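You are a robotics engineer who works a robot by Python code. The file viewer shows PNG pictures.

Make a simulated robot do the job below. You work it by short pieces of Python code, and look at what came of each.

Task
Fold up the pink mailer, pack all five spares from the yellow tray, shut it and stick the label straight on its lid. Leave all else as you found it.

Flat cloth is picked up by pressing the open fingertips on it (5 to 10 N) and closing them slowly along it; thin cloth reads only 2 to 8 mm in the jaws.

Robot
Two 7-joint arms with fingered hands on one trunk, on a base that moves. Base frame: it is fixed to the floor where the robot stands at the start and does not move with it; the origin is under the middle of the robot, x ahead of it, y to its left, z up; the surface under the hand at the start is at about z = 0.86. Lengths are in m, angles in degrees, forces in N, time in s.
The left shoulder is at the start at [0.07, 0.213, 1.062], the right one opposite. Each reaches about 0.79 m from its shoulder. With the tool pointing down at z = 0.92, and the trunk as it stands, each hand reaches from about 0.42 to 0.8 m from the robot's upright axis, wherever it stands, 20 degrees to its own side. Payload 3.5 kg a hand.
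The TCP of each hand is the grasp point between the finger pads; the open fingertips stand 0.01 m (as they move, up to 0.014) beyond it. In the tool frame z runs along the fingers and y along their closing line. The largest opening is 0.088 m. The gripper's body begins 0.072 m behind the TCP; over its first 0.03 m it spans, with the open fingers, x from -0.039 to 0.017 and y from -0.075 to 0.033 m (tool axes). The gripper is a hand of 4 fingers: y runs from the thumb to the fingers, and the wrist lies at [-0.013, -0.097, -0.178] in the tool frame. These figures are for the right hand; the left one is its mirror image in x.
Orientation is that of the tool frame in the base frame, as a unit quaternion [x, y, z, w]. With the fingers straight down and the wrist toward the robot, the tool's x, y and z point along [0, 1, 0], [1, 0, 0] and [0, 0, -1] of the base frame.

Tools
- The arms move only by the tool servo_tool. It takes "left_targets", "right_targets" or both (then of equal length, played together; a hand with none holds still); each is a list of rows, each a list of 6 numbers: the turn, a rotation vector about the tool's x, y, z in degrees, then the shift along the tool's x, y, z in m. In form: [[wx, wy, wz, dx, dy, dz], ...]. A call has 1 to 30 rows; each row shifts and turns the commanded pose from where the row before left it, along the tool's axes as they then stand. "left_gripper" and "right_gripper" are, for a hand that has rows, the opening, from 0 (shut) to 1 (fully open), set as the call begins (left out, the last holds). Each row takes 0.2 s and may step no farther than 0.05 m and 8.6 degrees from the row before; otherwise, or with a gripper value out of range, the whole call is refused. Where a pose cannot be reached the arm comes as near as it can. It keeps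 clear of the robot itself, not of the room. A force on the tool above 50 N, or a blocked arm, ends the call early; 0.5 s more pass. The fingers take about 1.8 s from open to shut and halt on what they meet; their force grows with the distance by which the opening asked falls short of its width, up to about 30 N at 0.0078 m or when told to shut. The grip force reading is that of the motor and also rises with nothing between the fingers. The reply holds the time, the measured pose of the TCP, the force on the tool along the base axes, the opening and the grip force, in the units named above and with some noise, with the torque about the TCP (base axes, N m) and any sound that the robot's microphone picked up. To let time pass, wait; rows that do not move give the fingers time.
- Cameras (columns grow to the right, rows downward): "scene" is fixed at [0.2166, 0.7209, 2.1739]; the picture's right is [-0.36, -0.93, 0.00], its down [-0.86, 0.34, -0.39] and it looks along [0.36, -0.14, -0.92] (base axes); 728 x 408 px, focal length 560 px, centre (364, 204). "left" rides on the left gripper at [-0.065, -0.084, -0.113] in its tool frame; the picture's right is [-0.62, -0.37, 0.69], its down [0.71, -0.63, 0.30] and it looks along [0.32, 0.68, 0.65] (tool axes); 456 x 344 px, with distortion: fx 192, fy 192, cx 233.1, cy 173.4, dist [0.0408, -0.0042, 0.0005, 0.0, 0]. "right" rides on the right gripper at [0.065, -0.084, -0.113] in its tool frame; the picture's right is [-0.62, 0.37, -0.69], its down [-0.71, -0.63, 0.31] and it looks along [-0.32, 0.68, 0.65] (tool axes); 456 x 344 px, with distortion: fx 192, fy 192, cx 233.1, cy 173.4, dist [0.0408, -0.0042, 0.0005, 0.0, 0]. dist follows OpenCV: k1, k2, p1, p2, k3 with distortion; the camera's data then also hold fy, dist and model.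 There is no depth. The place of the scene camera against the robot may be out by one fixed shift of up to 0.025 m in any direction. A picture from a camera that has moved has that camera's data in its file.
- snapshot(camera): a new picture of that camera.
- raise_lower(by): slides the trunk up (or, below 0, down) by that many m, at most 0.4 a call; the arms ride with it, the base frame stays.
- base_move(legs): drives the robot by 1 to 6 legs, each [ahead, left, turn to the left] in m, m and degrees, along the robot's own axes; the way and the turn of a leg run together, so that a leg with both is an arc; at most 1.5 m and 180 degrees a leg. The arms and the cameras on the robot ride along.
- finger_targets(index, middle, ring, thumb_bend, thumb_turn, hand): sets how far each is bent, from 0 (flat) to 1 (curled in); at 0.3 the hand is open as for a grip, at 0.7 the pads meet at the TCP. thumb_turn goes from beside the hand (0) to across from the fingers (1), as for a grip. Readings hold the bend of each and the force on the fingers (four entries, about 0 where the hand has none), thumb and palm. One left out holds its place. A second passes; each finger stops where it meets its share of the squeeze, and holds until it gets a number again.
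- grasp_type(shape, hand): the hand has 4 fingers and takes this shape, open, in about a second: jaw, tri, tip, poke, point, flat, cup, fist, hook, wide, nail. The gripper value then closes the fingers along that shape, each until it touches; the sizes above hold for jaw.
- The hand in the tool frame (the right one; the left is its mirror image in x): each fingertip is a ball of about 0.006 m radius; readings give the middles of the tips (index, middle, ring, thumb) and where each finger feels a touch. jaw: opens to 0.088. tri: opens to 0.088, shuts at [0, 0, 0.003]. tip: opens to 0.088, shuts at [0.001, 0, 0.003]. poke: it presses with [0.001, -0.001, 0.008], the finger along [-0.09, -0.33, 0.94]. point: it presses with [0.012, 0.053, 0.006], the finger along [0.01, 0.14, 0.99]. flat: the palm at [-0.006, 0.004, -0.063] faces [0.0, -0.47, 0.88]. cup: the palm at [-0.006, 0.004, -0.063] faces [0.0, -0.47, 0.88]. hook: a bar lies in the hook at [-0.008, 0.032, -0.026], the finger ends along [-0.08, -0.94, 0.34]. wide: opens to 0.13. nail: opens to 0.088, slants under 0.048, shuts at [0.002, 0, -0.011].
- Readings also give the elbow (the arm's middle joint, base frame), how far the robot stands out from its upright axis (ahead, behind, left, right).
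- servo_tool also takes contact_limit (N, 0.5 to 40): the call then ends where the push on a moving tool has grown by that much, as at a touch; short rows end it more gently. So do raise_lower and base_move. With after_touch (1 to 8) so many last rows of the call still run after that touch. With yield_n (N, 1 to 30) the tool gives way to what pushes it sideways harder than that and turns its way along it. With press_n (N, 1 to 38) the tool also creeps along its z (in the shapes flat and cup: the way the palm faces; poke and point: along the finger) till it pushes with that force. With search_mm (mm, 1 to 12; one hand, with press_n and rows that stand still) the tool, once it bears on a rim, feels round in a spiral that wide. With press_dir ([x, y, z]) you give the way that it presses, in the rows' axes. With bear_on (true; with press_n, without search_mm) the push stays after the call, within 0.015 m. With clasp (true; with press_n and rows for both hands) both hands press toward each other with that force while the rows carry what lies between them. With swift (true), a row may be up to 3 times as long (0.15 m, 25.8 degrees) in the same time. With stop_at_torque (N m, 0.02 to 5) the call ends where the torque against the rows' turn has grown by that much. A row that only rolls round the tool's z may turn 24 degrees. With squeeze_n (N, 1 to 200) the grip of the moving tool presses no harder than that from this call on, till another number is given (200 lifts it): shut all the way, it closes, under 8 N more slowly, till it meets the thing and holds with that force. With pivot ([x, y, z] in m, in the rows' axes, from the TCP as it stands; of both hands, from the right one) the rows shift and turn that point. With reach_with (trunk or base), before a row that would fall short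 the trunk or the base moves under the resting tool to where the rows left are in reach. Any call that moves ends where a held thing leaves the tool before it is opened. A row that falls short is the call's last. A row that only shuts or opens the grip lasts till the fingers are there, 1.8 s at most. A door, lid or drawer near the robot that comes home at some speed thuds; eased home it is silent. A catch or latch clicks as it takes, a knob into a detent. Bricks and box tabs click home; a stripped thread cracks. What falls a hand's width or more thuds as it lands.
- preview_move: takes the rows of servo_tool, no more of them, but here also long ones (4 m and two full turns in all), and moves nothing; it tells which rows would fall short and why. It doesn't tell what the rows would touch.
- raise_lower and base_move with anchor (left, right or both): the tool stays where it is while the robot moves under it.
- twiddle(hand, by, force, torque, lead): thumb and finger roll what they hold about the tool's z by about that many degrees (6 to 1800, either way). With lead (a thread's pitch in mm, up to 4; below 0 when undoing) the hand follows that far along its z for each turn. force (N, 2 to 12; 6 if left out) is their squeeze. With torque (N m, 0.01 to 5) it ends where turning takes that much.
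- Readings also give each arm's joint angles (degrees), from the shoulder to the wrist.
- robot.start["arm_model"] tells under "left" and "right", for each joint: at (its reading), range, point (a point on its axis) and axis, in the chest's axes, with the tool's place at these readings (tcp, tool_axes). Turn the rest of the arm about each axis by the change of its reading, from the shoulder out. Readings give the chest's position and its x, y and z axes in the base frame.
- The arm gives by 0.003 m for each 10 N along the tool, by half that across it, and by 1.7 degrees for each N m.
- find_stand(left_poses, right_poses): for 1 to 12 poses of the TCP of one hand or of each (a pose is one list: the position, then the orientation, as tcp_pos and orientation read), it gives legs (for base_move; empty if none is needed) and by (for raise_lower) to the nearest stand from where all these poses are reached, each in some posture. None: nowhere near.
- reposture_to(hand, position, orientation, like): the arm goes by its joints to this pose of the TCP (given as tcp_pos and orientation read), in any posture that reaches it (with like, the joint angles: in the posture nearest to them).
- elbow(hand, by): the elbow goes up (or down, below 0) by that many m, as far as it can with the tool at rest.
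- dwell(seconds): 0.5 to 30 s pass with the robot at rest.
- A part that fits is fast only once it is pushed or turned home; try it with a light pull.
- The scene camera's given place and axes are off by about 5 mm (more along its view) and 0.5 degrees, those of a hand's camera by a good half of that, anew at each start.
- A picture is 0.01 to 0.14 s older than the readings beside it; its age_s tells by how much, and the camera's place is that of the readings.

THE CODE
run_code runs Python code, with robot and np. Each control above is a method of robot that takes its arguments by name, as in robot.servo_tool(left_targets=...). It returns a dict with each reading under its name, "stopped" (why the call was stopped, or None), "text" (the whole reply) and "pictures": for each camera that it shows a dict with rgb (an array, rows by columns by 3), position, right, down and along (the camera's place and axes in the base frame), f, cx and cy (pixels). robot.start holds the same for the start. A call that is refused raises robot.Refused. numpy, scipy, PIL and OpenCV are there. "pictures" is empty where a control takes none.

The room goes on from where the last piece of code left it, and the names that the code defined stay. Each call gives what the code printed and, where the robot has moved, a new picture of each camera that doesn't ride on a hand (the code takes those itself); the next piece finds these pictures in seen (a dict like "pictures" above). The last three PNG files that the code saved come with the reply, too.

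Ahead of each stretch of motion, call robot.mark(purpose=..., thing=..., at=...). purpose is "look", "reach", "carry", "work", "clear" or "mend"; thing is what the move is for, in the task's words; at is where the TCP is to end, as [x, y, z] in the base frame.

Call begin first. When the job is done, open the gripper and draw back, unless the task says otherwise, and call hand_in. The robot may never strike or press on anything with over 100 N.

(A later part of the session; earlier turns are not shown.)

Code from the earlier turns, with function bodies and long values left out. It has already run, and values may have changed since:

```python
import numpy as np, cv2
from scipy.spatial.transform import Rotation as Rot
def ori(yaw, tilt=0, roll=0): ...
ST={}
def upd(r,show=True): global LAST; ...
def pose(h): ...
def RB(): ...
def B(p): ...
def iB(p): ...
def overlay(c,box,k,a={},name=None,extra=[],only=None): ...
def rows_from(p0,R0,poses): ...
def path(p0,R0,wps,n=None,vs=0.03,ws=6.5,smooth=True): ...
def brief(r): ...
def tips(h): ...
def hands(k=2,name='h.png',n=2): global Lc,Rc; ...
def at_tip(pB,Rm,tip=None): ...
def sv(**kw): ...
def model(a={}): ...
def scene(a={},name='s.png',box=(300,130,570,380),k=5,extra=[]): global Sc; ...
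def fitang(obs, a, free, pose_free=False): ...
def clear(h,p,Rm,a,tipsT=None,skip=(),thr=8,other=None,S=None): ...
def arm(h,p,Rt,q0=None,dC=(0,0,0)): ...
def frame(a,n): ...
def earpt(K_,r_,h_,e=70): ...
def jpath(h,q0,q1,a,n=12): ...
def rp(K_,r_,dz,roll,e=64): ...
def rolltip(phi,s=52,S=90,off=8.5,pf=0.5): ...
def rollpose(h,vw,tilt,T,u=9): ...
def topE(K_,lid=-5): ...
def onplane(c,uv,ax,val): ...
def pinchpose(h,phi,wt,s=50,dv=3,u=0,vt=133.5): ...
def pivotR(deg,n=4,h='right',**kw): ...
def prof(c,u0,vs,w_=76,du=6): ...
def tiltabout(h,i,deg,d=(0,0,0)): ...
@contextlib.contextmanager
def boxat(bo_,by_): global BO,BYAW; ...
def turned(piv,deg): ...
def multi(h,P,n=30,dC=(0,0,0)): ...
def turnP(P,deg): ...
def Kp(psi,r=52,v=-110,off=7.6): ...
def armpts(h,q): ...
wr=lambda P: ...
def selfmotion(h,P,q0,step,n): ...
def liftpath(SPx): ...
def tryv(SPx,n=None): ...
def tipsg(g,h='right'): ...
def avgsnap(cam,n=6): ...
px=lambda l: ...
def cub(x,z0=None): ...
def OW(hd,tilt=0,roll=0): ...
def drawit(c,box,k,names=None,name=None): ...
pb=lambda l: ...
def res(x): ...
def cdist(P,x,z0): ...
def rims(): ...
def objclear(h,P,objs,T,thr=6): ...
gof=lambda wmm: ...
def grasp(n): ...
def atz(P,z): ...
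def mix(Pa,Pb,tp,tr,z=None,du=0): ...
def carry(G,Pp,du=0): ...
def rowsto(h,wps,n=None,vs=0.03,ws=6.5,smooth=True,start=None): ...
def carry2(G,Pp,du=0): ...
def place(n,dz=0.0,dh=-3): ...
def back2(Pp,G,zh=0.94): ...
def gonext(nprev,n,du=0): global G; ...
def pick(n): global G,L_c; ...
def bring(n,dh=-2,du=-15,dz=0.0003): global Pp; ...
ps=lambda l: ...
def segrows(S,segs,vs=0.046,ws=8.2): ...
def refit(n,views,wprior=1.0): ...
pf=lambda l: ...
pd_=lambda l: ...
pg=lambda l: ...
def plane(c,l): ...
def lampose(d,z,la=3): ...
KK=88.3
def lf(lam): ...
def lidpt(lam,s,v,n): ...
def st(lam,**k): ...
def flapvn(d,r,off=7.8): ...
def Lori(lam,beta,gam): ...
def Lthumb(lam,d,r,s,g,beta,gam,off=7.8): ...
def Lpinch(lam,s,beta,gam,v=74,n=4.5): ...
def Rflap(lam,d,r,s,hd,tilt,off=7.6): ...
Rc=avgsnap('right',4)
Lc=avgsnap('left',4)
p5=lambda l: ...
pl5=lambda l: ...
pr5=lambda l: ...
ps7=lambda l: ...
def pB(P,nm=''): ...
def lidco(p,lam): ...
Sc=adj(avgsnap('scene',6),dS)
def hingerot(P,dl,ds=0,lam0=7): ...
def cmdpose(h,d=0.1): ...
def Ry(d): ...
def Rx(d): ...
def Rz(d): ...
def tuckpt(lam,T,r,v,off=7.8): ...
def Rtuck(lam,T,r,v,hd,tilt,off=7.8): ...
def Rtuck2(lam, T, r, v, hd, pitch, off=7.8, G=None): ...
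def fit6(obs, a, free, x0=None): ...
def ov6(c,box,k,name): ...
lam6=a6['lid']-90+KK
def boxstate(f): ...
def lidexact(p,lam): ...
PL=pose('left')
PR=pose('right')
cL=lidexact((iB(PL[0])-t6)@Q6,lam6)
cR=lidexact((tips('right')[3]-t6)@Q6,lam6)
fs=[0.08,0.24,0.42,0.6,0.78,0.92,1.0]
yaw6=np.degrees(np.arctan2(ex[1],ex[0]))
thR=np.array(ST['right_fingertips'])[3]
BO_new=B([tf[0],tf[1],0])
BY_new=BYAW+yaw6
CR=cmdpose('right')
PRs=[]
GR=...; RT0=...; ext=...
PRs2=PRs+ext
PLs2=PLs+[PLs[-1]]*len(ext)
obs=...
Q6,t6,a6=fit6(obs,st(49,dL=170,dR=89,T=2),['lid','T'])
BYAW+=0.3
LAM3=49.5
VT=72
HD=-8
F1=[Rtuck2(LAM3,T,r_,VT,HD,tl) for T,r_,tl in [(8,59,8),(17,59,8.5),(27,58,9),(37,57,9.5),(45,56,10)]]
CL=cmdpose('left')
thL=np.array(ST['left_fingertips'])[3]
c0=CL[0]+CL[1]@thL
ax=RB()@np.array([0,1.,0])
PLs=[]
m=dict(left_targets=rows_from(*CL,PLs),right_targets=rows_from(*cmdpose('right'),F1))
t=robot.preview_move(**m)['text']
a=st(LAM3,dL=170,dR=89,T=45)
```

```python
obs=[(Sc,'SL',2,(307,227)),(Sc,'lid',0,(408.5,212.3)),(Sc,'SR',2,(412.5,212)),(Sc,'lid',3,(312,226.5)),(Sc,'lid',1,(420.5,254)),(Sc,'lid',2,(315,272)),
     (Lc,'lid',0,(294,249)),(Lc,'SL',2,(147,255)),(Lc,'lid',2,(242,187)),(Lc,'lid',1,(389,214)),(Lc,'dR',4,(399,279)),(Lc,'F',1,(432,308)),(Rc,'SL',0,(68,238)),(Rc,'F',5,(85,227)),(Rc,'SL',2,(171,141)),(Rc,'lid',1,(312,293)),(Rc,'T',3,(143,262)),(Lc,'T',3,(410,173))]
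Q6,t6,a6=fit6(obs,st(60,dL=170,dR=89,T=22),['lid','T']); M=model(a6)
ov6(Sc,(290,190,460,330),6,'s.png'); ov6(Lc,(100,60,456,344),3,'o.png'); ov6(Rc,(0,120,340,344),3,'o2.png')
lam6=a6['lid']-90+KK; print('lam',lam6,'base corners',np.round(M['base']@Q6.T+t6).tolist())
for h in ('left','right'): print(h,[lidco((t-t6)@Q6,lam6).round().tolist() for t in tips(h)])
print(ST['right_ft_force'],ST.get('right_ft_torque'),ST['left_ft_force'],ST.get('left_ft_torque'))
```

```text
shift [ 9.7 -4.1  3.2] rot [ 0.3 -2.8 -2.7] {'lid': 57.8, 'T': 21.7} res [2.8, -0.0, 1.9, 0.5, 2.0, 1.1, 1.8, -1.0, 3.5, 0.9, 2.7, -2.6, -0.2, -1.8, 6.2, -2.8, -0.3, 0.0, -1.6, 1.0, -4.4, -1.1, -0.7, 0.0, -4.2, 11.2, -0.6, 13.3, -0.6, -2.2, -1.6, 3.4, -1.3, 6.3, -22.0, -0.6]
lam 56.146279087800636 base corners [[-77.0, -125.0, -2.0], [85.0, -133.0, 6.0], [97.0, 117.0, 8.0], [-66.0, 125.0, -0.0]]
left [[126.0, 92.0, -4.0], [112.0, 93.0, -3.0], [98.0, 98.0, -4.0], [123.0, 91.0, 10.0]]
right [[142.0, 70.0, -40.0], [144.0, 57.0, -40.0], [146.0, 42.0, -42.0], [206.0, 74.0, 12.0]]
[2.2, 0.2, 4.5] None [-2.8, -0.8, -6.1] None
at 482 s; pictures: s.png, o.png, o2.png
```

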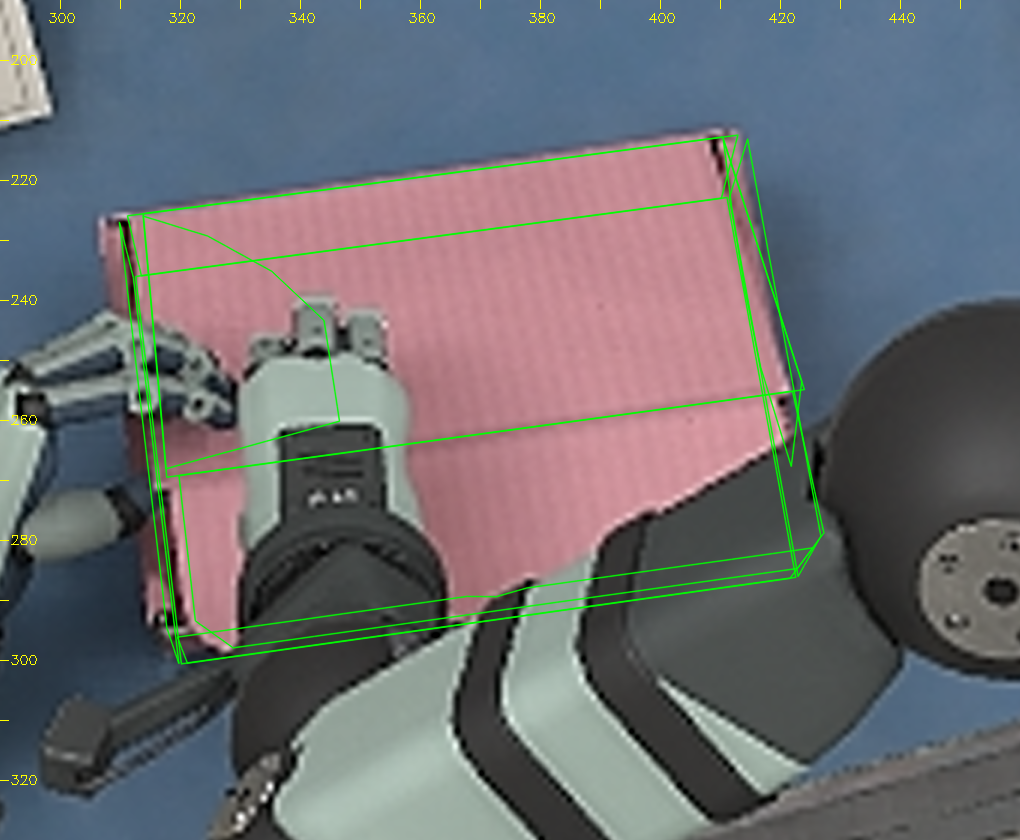

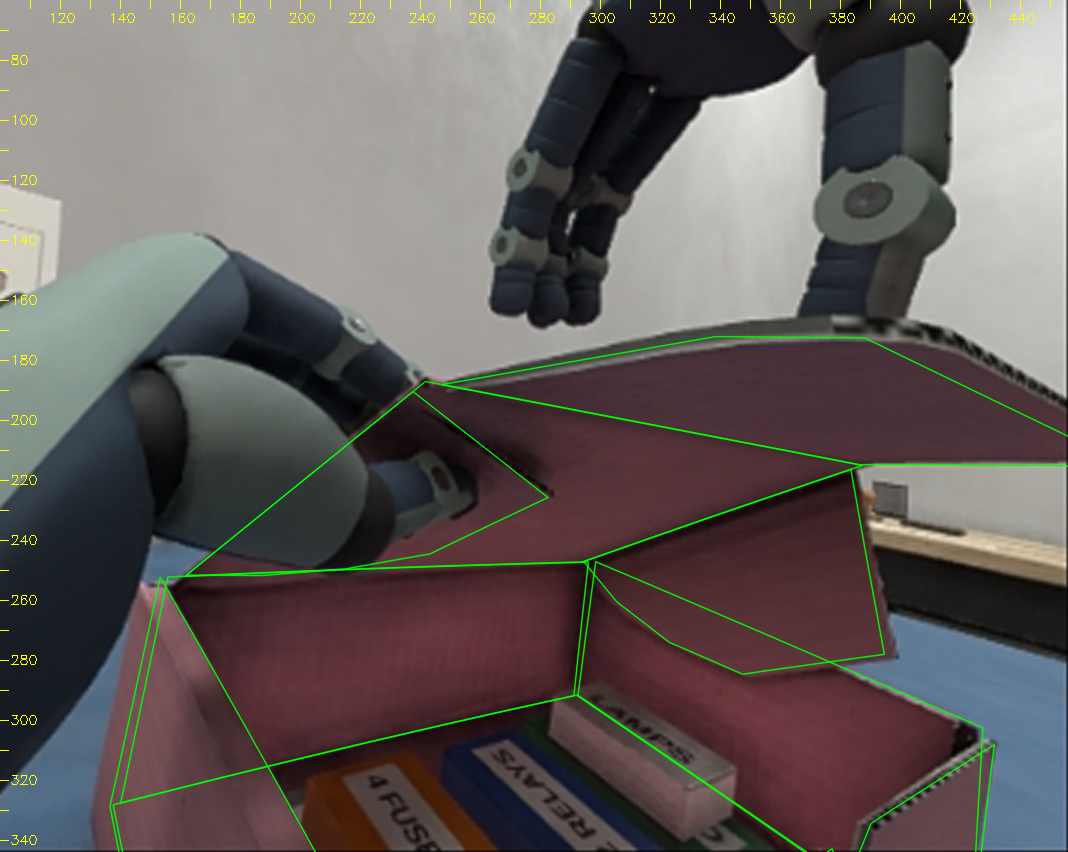

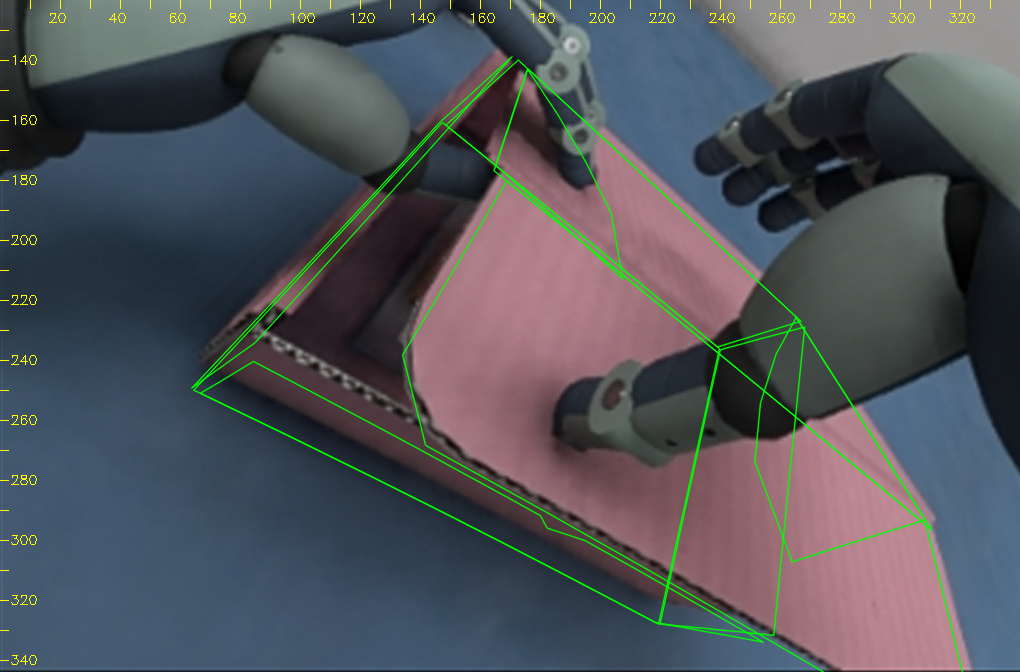

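```python
print(LAST['text']); print([k for k in ST])
```

```text
time: 482.1
left_tcp_pos: [0.5647, 0.6542, 1.0098]
left_orientation: [0.694, 0.286, -0.299, 0.589]
left_ft_force: [-2.8, -0.8, -6.1]
left_wrist_torque: [0.03, -0.16, -0.05]
left_width: 0.0036
left_grip_force: 26.1
left_shape: wide
left_bend: [0.72, 0.7, 0.65, 0.67, 1.0]
left_finger forces: [8.9, 6.8, 4.2, 0.0, 26.4, 0.0]
left_fingertips: [[-0.0043, 0.0026, 0.001], [0.0089, 0.0064, 0.0025], [0.023, 0.012, 0.0], [0.0029, -0.01, 0.0021]]
left_touch: [[-0.0035, -0.0005, 0.0007], [0.0108, 0.0037, 0.0029], [0.0243, 0.0083, 0.0005], [0.002, -0.007, 0.0033]]
left_joint angles: [62.3, 45.7, 61.5, 88.3, -60.4, -24.6, -50.7]
left_elbow: [0.3766, 1.0097, 1.1199]
right_tcp_pos: [0.524, 0.6393, 1.0511]
right_orientation: [0.811, 0.579, 0.059, 0.058]
right_ft_force: [2.2, 0.2, 4.5]
right_wrist_torque: [0.09, 0.21, -0.08]
right_width: 0.0688
right_grip_force: 0.1
right_shape: wide
right_bend: [0.39, 0.39, 0.39, 0.39, 0.98]
right_finger forces: [0.0, 0.1, 0.0, 0.0, 5.4, 0.0]
right_fingertips: [[0.0043, 0.0401, 0.0038], [-0.009, 0.0401, 0.0033], [-0.0236, 0.0408, 0.0], [0.0004, -0.0419, 0.0022]]
right_touch: [-, -, -, [0.0023, -0.0466, 0.0083]]
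right_joint angles: [128.8, -17.0, 65.8, 107.7, 77.9, 8.4, 45.8]
right_elbow: [0.3549, 0.501, 1.3986]
left joints allow a turn about the tool's z of: [40.0, -300.0]
right joints allow a turn about the tool's z of: [0.0, -190.0]
trunk travel left (down, up): [-0.798, 0.042]
robot x, y, heading: [0.0765, 0.626, -5.4]
stands out: [0.538, 0.265, 0.484, 0.277]
chest position: [0.0796, 0.6328, 1.235]
chest axes: [[0.9955, -0.0946, -0.0032], [0.0946, 0.9955, -0.0017], [0.0033, 0.0014, 1.0]]
['stopped', 'time', 'left_tcp_pos', 'left_orientation', 'left_ft_force', 'left_wrist_torque', 'left_width', 'left_grip_force', 'left_shape', 'left_bend', 'left_finger forces', 'left_fingertips', 'left_joint angles', 'left_elbow', 'right_tcp_pos', 'right_orientation', 'right_ft_force', 'right_wrist_torque', 'right_width', 'right_grip_force', 'right_shape', 'right_bend', 'right_finger forces', 'right_fingertips', 'right_joint angles', 'right_elbow', 'trunk travel left (down, up)', 'robot x, y, heading', 'stands out', 'chest position', 'chest axes', 'arm_model', "left joints allow a turn about the tool's z of", "right joints allow a turn about the tool's z of", 'left_mean force', 'left_still pressing with', 'left_touch', 'right_mean force', 'right_touch', 'right hand out of reach, approached as far as the arm can', 'right_still pressing with', 'stopped in row 7 (left hand)', 'left hand out of reach, approached as far as the arm can', 'stopped in row 4 (left hand)', 'stopped in row 5 (left hand)', 'heard', 'stopped in row 2 (left hand)']
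at 482 s; pictures: none, as the robot has not moved
```

```python
robot.mark(purpose='work',thing='lid of the pink mailer (hold it down behind the thumb)',at=[float(x) for x in pose('left')[0]])
r=upd(robot.finger_targets(hand='left',index=0.62,middle=0.80,ring=0.80),False); brief(r)
print(ST['left_bend'],ST['left_wrist_torque'],ST['right_wrist_torque'])
scene(a,box=(280,170,490,380),k=5); hands(2)
ov6(Lc,(100,60,456,344),3,'o.png')
```

```text
t 483.4 stopped: None
  left B [-10.6  90.  147.7] F(box) [-2.9 -0.2 -6. ] w 0.0069 g 20.1 ff [0.1, 7.1, 9.5, 0.0, 23.4, 0.0] q [ 62.  46.  62.  88. -61. -25. -51.]
  right B [-48.5  66.7 188.5] F(box) [2.1 1.3 4.4] w 0.0703 g 0.1 ff [0.0, 0.1, 0.0, 0.0, 5.3, 0.0] q [129. -17.  66. 108.  78.   8.  46.]
[0.66, 0.71, 0.67, 0.68, 1.0] [0.05, -0.26, -0.1] [0.05, 0.17, -0.02]
at 483 s; pictures: scene, s.png, h.png, o.png
```

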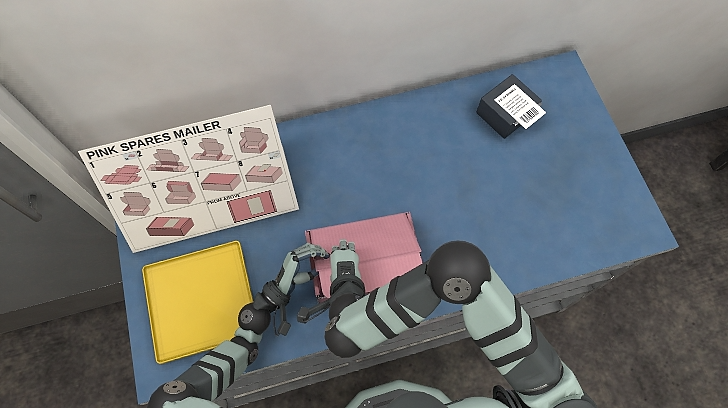

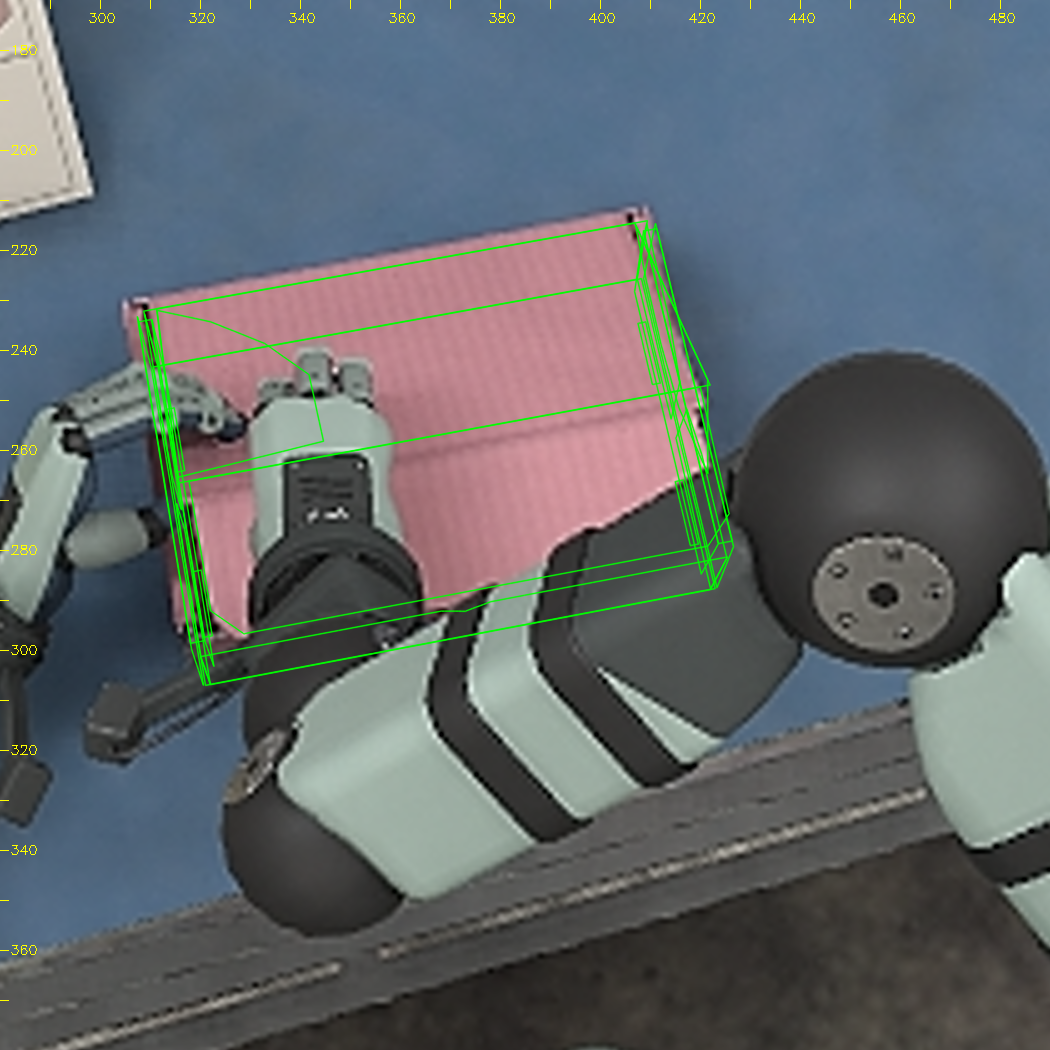

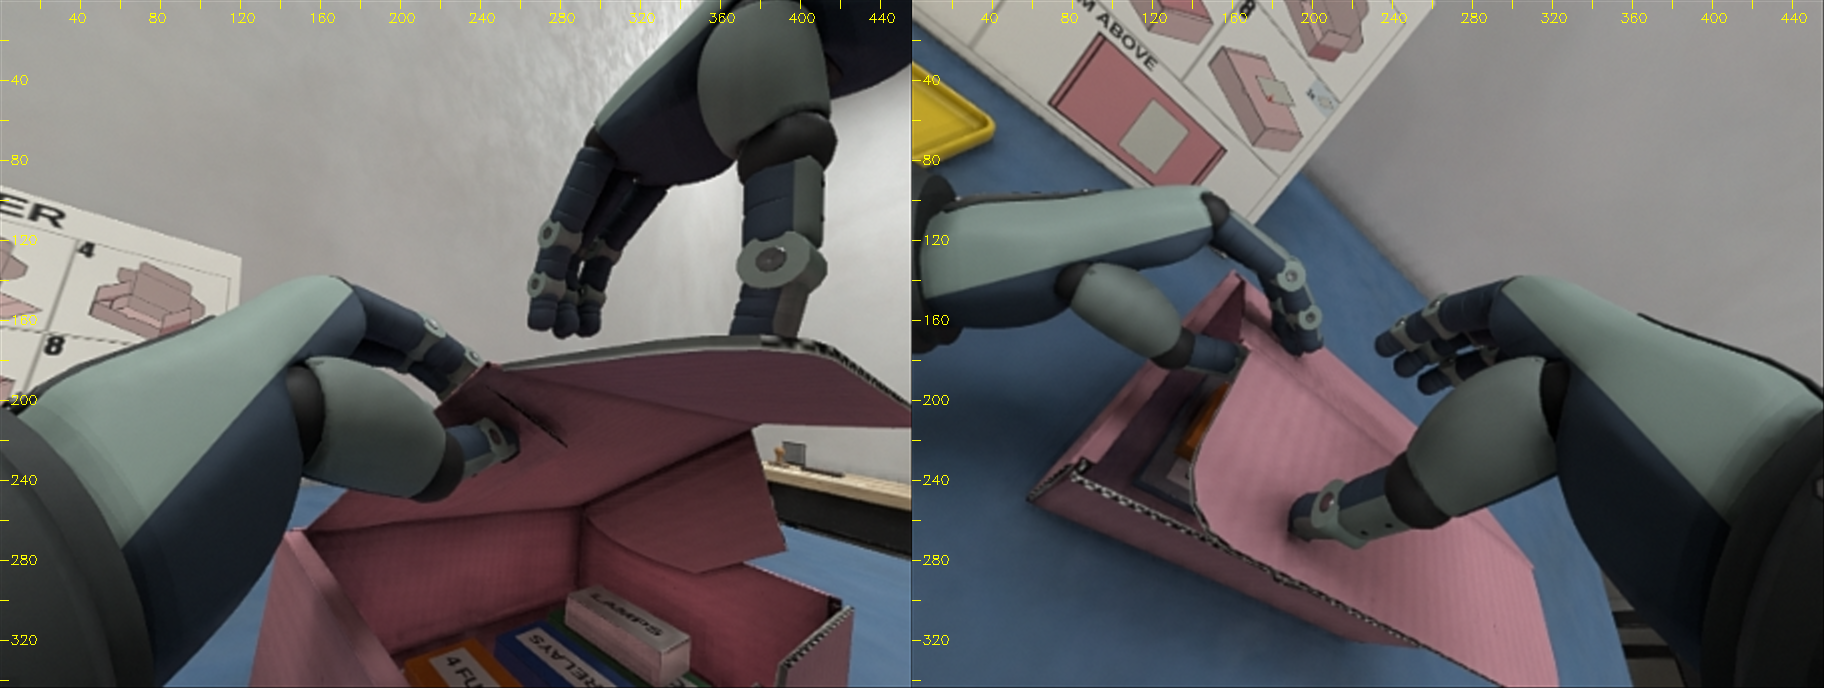

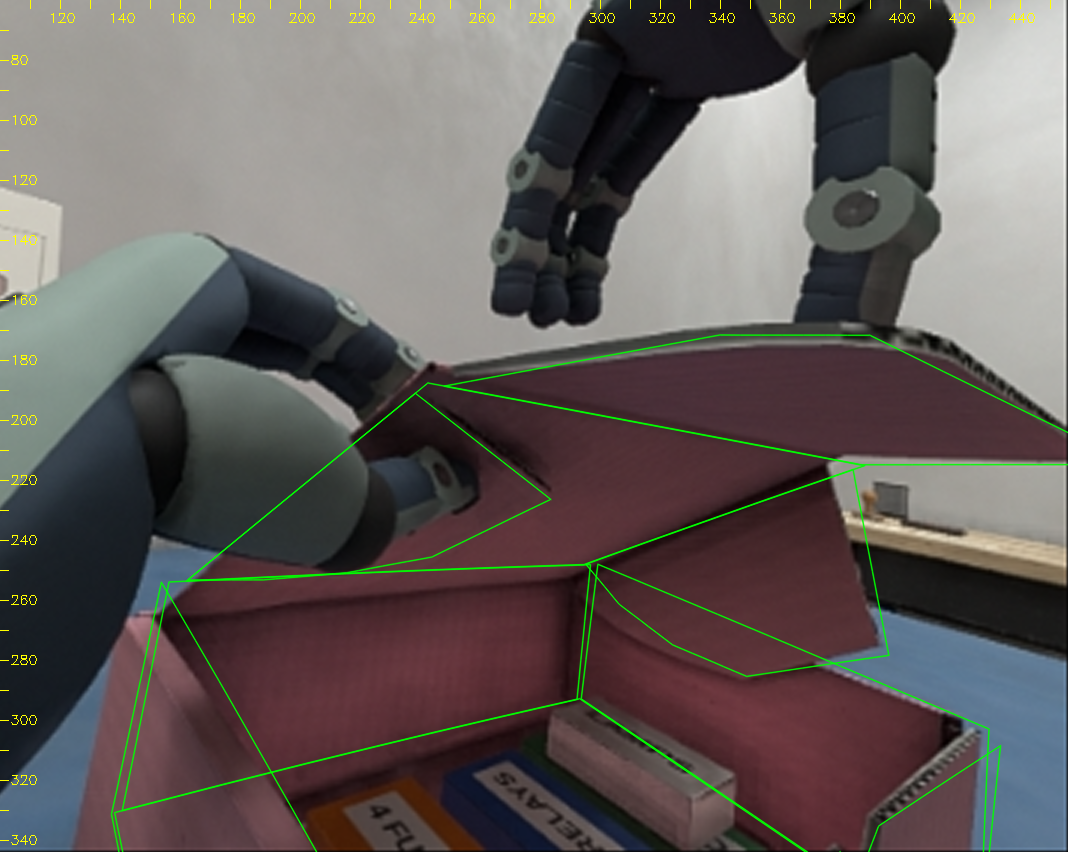

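```python
obs=[(Sc,'SL',2,(305,230.5)),(Sc,'lid',0,(405.8,212.5)),(Sc,'SR',2,(409.7,212)),(Sc,'lid',3,(310,230.5)),(Sc,'lid',1,(420.5,250.3)),(Sc,'lid',2,(314,270)),
     (Lc,'lid',0,(291,252)),(Lc,'SL',2,(142,266)),(Lc,'lid',2,(243,183)),(Lc,'lid',1,(378,212)),(Lc,'dR',4,(394,275)),(Lc,'F',1,(427,304)),(Rc,'SL',0,(58,249)),(Rc,'F',5,(80,238)),(Rc,'SL',2,(160,136)),(Rc,'lid',1,(310,284)),(Rc,'T',3,(148,264))]
Q6,t6,a6=fit6(obs,st(55,dL=170,dR=89,T=30),['lid','T']); M=model(a6)
ov6(Sc,(290,190,460,330),6,'s.png'); ov6(Lc,(100,60,456,344),3,'o.png'); ov6(Rc,(0,120,340,344),3,'o2.png')
lam6=a6['lid']-90+KK; print('lam',lam6,'base corners',np.round(M['base']@Q6.T+t6).tolist())
for h in ('left','right'): print(h,[lidco((t-t6)@Q6,lam6).round().tolist() for t in tips(h)])
```

```text
shift [5.8 1.2 1.7] rot [ 0.8 -0.  -0.1] {'lid': 57.4, 'T': 23.0} res [1.8, -0.1, 0.5, -0.2, 0.8, 0.5, 0.7, -1.6, 1.7, 0.3, 2.8, -0.5, -2.2, -0.9, 3.7, -5.1, -1.8, -0.3, -0.1, 0.8, -4.8, -0.3, -0.9, -0.3, -3.7, 6.5, -1.5, 5.6, 1.9, 1.6, -1.3, 1.6, -0.5, -0.9]
lam 55.659493946090535 base corners [[-76.0, -124.0, -0.0], [87.0, -124.0, 0.0], [87.0, 126.0, 3.0], [-76.0, 126.0, 3.0]]
left [[123.0, 88.0, -14.0], [114.0, 90.0, -5.0], [96.0, 96.0, -4.0], [122.0, 89.0, 8.0]]
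right [[145.0, 67.0, -39.0], [147.0, 54.0, -38.0], [150.0, 39.0, -39.0], [203.0, 72.0, 17.0]]
at 483 s; pictures: s.png, o.png, o2.png
```

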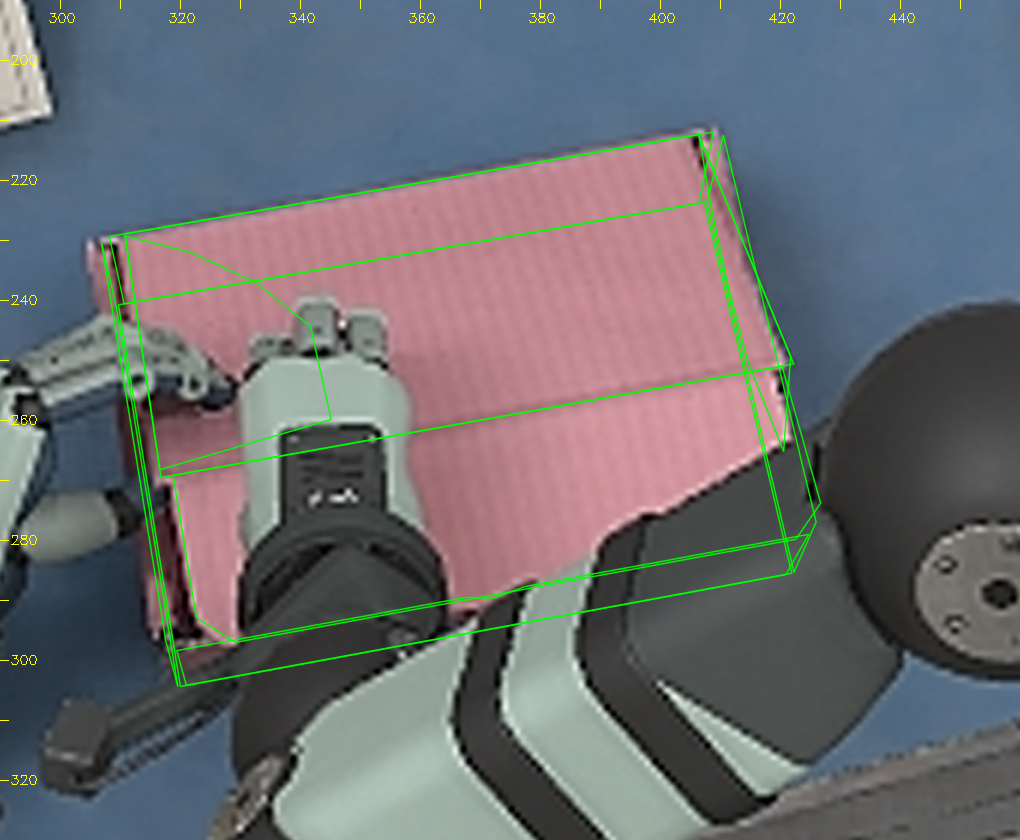

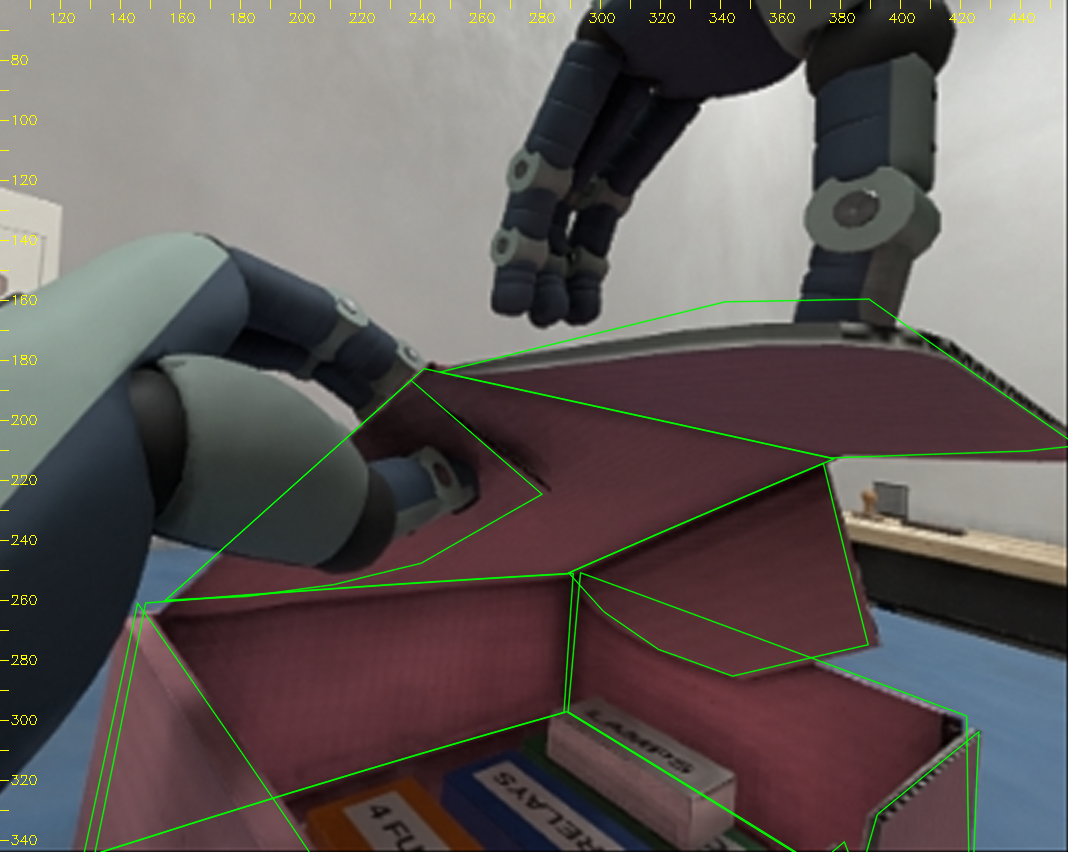

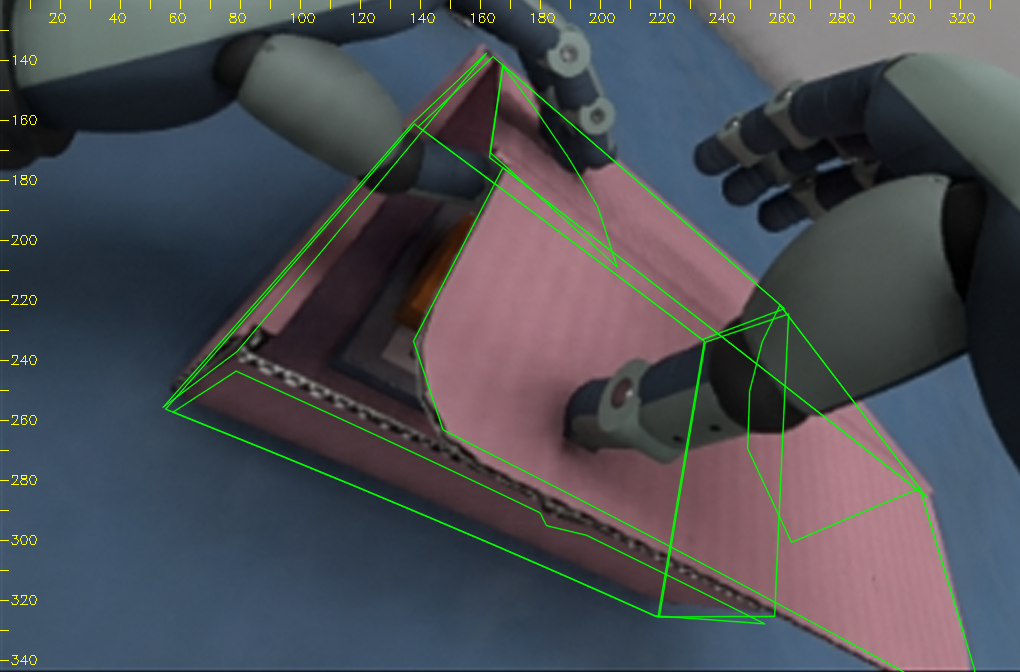

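```python
BO=B([5.5,1.0,0]); LAM3=54.7
TR=np.array(ST['right_fingertips']); print([lidco(t,LAM3).tolist() for t in tips('right')],[lidco(t,LAM3).tolist() for t in tips('left')])
from scipy.optimize import brentq
def Rw(lam,T,r,v,hd,nf,off=7.0):
    def f(p):
        P=Rtuck2(lam,T,r,v,hd,p,off); return max(lidexact(t,lam)[2] for t in iB(P[0]+TR[:3]@P[1].T))-nf
    p=brentq(f,-40,50); return Rtuck2(lam,T,r,v,hd,p,off),p
Pn=pose('right'); Rb=RB().T@Pn[1]; print('now pitch',np.degrees(np.arctan2(Rb[0,2],-Rb[2,2])),'hd',np.degrees(np.arctan2(Rb[1,1],Rb[0,1])))
F2=[]; q=None
for T,r_,v,hd,nf in [(38,53,71,-8,-31),(50,53,70,-7,-24),(63,52,69,-6,-18),(76,50,68,-5,-15),(88,48,67,-4,-14),(99,45,66,-3,-12),(108,43,66,-3,-7.5)]:
    P,p=Rw(LAM3,T,r_,v,hd,nf); F2.append(P); Tp=iB(P[0]+TR@P[1].T); q,e,er,mg,Pt=arm('right',*P,q0=q)
    print(T,round(p,1),np.round(iB(P[0])),lidco(Tp[0],LAM3).round(),lidco(Tp[3],LAM3).round(),clear('right',*P,st(LAM3,dL=170,dR=89,T=T),tipsT=TR,thr=6,other=('left',*pose('left'))),np.round(q),round(mg))
CR=cmdpose('right'); print('R cmd-meas',np.round((CR[0]-Pn[0])@RB()*1000,1))
print(robot.preview_move(right_targets=rows_from(*CR,F2))['text'])
```

```text
[[146.7, 64.3, -38.6], [148.3, 51.2, -37.5], [151.6, 36.6, -38.9], [203.5, 70.0, 17.9]] [[124.9, 85.9, -14.9], [115.8, 88.8, -5.3], [97.7, 94.1, -5.1], [123.2, 87.8, 7.4]]
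now pitch 9.901036202699995 hd -8.210537111741544
38 12.6 [-57.  67. 181.] [146.  66. -32.] [200.  71.  27.] {'T:th': 0, 'hand:f0/f0': 21} [133. -22.  61. 109.  73.   8.  51.] 1
50 14.6 [-57.  67. 171.] [141.  66. -25.] [193.  70.  36.] {'T:th': 0, 'hand:f0/f0': 15} [130. -23.  61. 109.  76.  12.  53.] 0
63 15.5 [-53.  66. 160.] [132.  66. -19.] [183.  69.  43.] {'T:th': 0, 'hand:f0/f0': 9} [127. -23.  60. 109.  78.  16.  53.] 0
76 16.1 [-47.  66. 151.] [122.  67. -16.] [172.  68.  47.] {'T:th': 0, 'hand:f0/f0': 7} [124. -23.  58. 108.  78.  18.  52.] 0
88 15.7 [-39.  66. 144.] [111.  67. -14.] [162.  67.  48.] {'T:th': 0, 'hand:f0/f0': 8} [123. -23.  56. 107.  75.  20.  49.] 0
99 11.0 [-29.  65. 138.] [ 98.  68. -12.] [153.  66.  46.] {'lid:f0': 5, 'lid:f1': 5, 'T:th': 0, 'hand:f0/f0': 12} [122. -19.  56. 104.  71.  18.  40.] 4
108 4.1 [-21.  65. 131.] [84. 68. -8.] [147.  66.  43.] {'lid:f0': 1, 'lid:f1': 0, 'lid:f2': 3, 'T:th': 0, 'hand:f0/f2': 17} [120. -14.  57. 100.  67.  13.  31.] 9
R cmd-meas [-1.8 -0.7 -0.5]
right hand would fall short: row 1 (row 1: the arm would meet the robot's body; short by 0.006 m and 2.0 degrees; another posture of the arm reaches the last pose; with reach_with the robot looks for a place from which the rows are in reach)
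right fingertips at the last pose, as now bent (base frame): [[0.597, 0.627, 0.993], [0.593, 0.613, 0.994], [0.591, 0.6, 0.997], [0.518, 0.64, 0.988]]
at 483 s; pictures: scene
```

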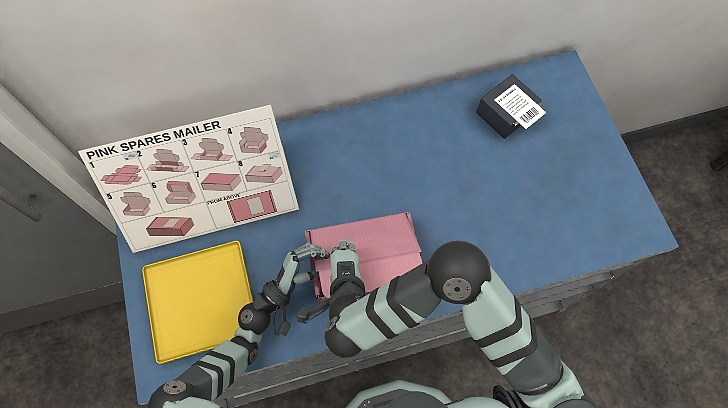

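```python
def Rori(hd,pitch,rho): return RB()@Ry(-pitch)@Rx(rho)@ori(hd,0)
def Rw(lam,T,r,v,hd,rho,nf,off=7.0):
    def P(p): return at_tip(tuckpt(lam,T,r,v,off),Rori(hd,p,rho),TR[3])
    def f(p):
        Q=P(p); return max(lidexact(t,lam)[2] for t in iB(Q[0]+TR[:3]@Q[1].T))-nf
    p=brentq(f,-40,50); return P(p),p
F2=[]; q=None
for T,r_,v,hd,rho,nf in [(36,53,70,-8,4,-30),(48,53,70,-8,8,-23),(61,52,69,-8,11,-17),(74,50,68,-7,12,-14),(87,48,67,-6,12,-13),(99,45,66,-5,12,-11.5),(108,43,66,-4,10,-7.3)]:
    P,p=Rw(LAM3,T,r_,v,hd,rho,nf); F2.append(P); Tp=iB(P[0]+TR@P[1].T); q,e,er,mg,Pt=arm('right',*P,q0=q)
    print(T,round(p,1),np.round(iB(P[0])),[lidco(t,LAM3).round().tolist() for t in Tp],clear('right',*P,st(LAM3,dL=170,dR=89,T=T),tipsT=TR,thr=4,other=('left',*pose('left'))),np.round(q),round(mg))
print(robot.preview_move(right_targets=rows_from(*CR,F2))['text'])
```

```text
36 10.8 [-56.  66. 181.] [[144.0, 64.0, -32.0], [145.0, 51.0, -30.0], [148.0, 37.0, -31.0], [200.0, 70.0, 26.0]] {'T:th': 0, 'hand:f0/f0': 21} [132. -18.  61. 112.  70.  11.  52.] 5
48 14.3 [-57.  65. 172.] [[141.0, 65.0, -26.0], [142.0, 52.0, -23.0], [143.0, 37.0, -23.0], [194.0, 70.0, 35.0]] {'T:th': 0, 'hand:f0/f0': 16} [130. -19.  60. 115.  72.  19.  59.] 4
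61 17.1 [-54.  64. 162.] [[135.0, 64.0, -20.0], [134.0, 51.0, -18.0], [136.0, 36.0, -17.0], [185.0, 69.0, 42.0]] {'T:th': 0, 'hand:f0/f0': 12} [128. -20.  58. 117.  73.  25.  64.] 3
74 18.0 [-48.  64. 153.] [[125.0, 64.0, -17.0], [124.0, 51.0, -15.0], [125.0, 36.0, -14.0], [174.0, 68.0, 46.0]] {'T:th': 0, 'hand:f0/f0': 9} [125. -20.  56. 117.  73.  29.  63.] 3
87 17.8 [-40.  64. 146.] [[114.0, 64.0, -16.0], [113.0, 51.0, -14.0], [114.0, 36.0, -13.0], [163.0, 67.0, 48.0]] {'T:th': 0, 'hand:f0/f0': 11} [123. -18.  55. 115.  73.  32.  60.] 5
99 13.3 [-29.  63. 139.] [[100.0, 65.0, -14.0], [99.0, 52.0, -12.0], [99.0, 37.0, -12.0], [153.0, 66.0, 46.0]] {'T:th': 0, 'hand:f0/f0': 17} [120. -12.  56. 113.  68.  31.  49.] 11
108 5.7 [-22.  64. 132.] [[86.0, 66.0, -9.0], [86.0, 53.0, -7.0], [86.0, 38.0, -8.0], [147.0, 66.0, 43.0]] {'lid:f0': 2, 'lid:f1': 0, 'lid:f2': 1, 'T:th': 0, 'hand:f0/f2': 18} [118.  -7.  57. 107.  63.  24.  36.] 16
every row is in reach
right fingertips at the last pose, as now bent (base frame): [[0.596, 0.626, 0.995], [0.593, 0.612, 0.994], [0.59, 0.598, 0.994], [0.518, 0.641, 0.988]]
at 483 s; pictures: scene
```

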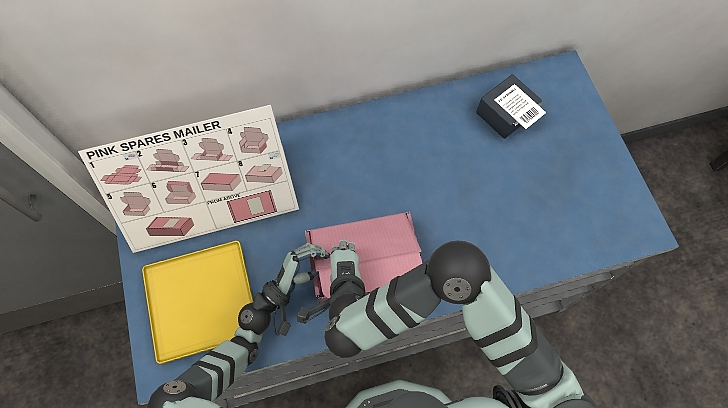

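```python
robot.mark(purpose='work',thing='tuck flap of the lid',at=[float(x) for x in F2[-1][0]])
rows=rows_from(*CR,path(*CR,F2[:4],6,smooth=False))
r=sv(right_targets=rows)
print([lidco(t,LAM3).tolist() for t in tips('right')],[lidco(t,LAM3).tolist() for t in tips('left')],ST['left_wrist_torque'])
a=st(LAM3,dL=170,dR=89,T=72)
scene(a,box=(280,170,490,380),k=5); hands(2); overlay(Lc,(100,100,456,344),3,a,name='o.png')
```

```text
t 485.0 stopped: None
  left B [-15.8  90.  151.7] F(box) [ 0.7  2.5 -4.4] w 0.006 g 20.6 ff [0.0, 10.6, 9.2, 0.0, 21.8, 0.1] q [ 62.  46.  62.  88. -61. -25. -51.]
  right B [-47.8  64.3 152.6] F(box) [-0.5 -0.4  3.8] w 0.0681 g 0.0 ff [0.0, 0.0, 0.1, 0.0, 3.8, 0.1] q [123. -18.  58. 116.  76.  30.  63.]
  > right joints allow a turn about the tool's z of: [0.0, -30.0]
[[124.6, 64.4, -16.9], [123.8, 51.4, -14.3], [124.7, 36.4, -13.5], [176.4, 70.9, 47.7]] [[127.0, 87.0, -18.4], [117.0, 90.1, -10.7], [100.4, 94.7, -7.7], [125.3, 88.0, 3.3]] [0.03, -0.29, -0.05]
at 485 s; pictures: scene, s.png, h.png, o.png
```

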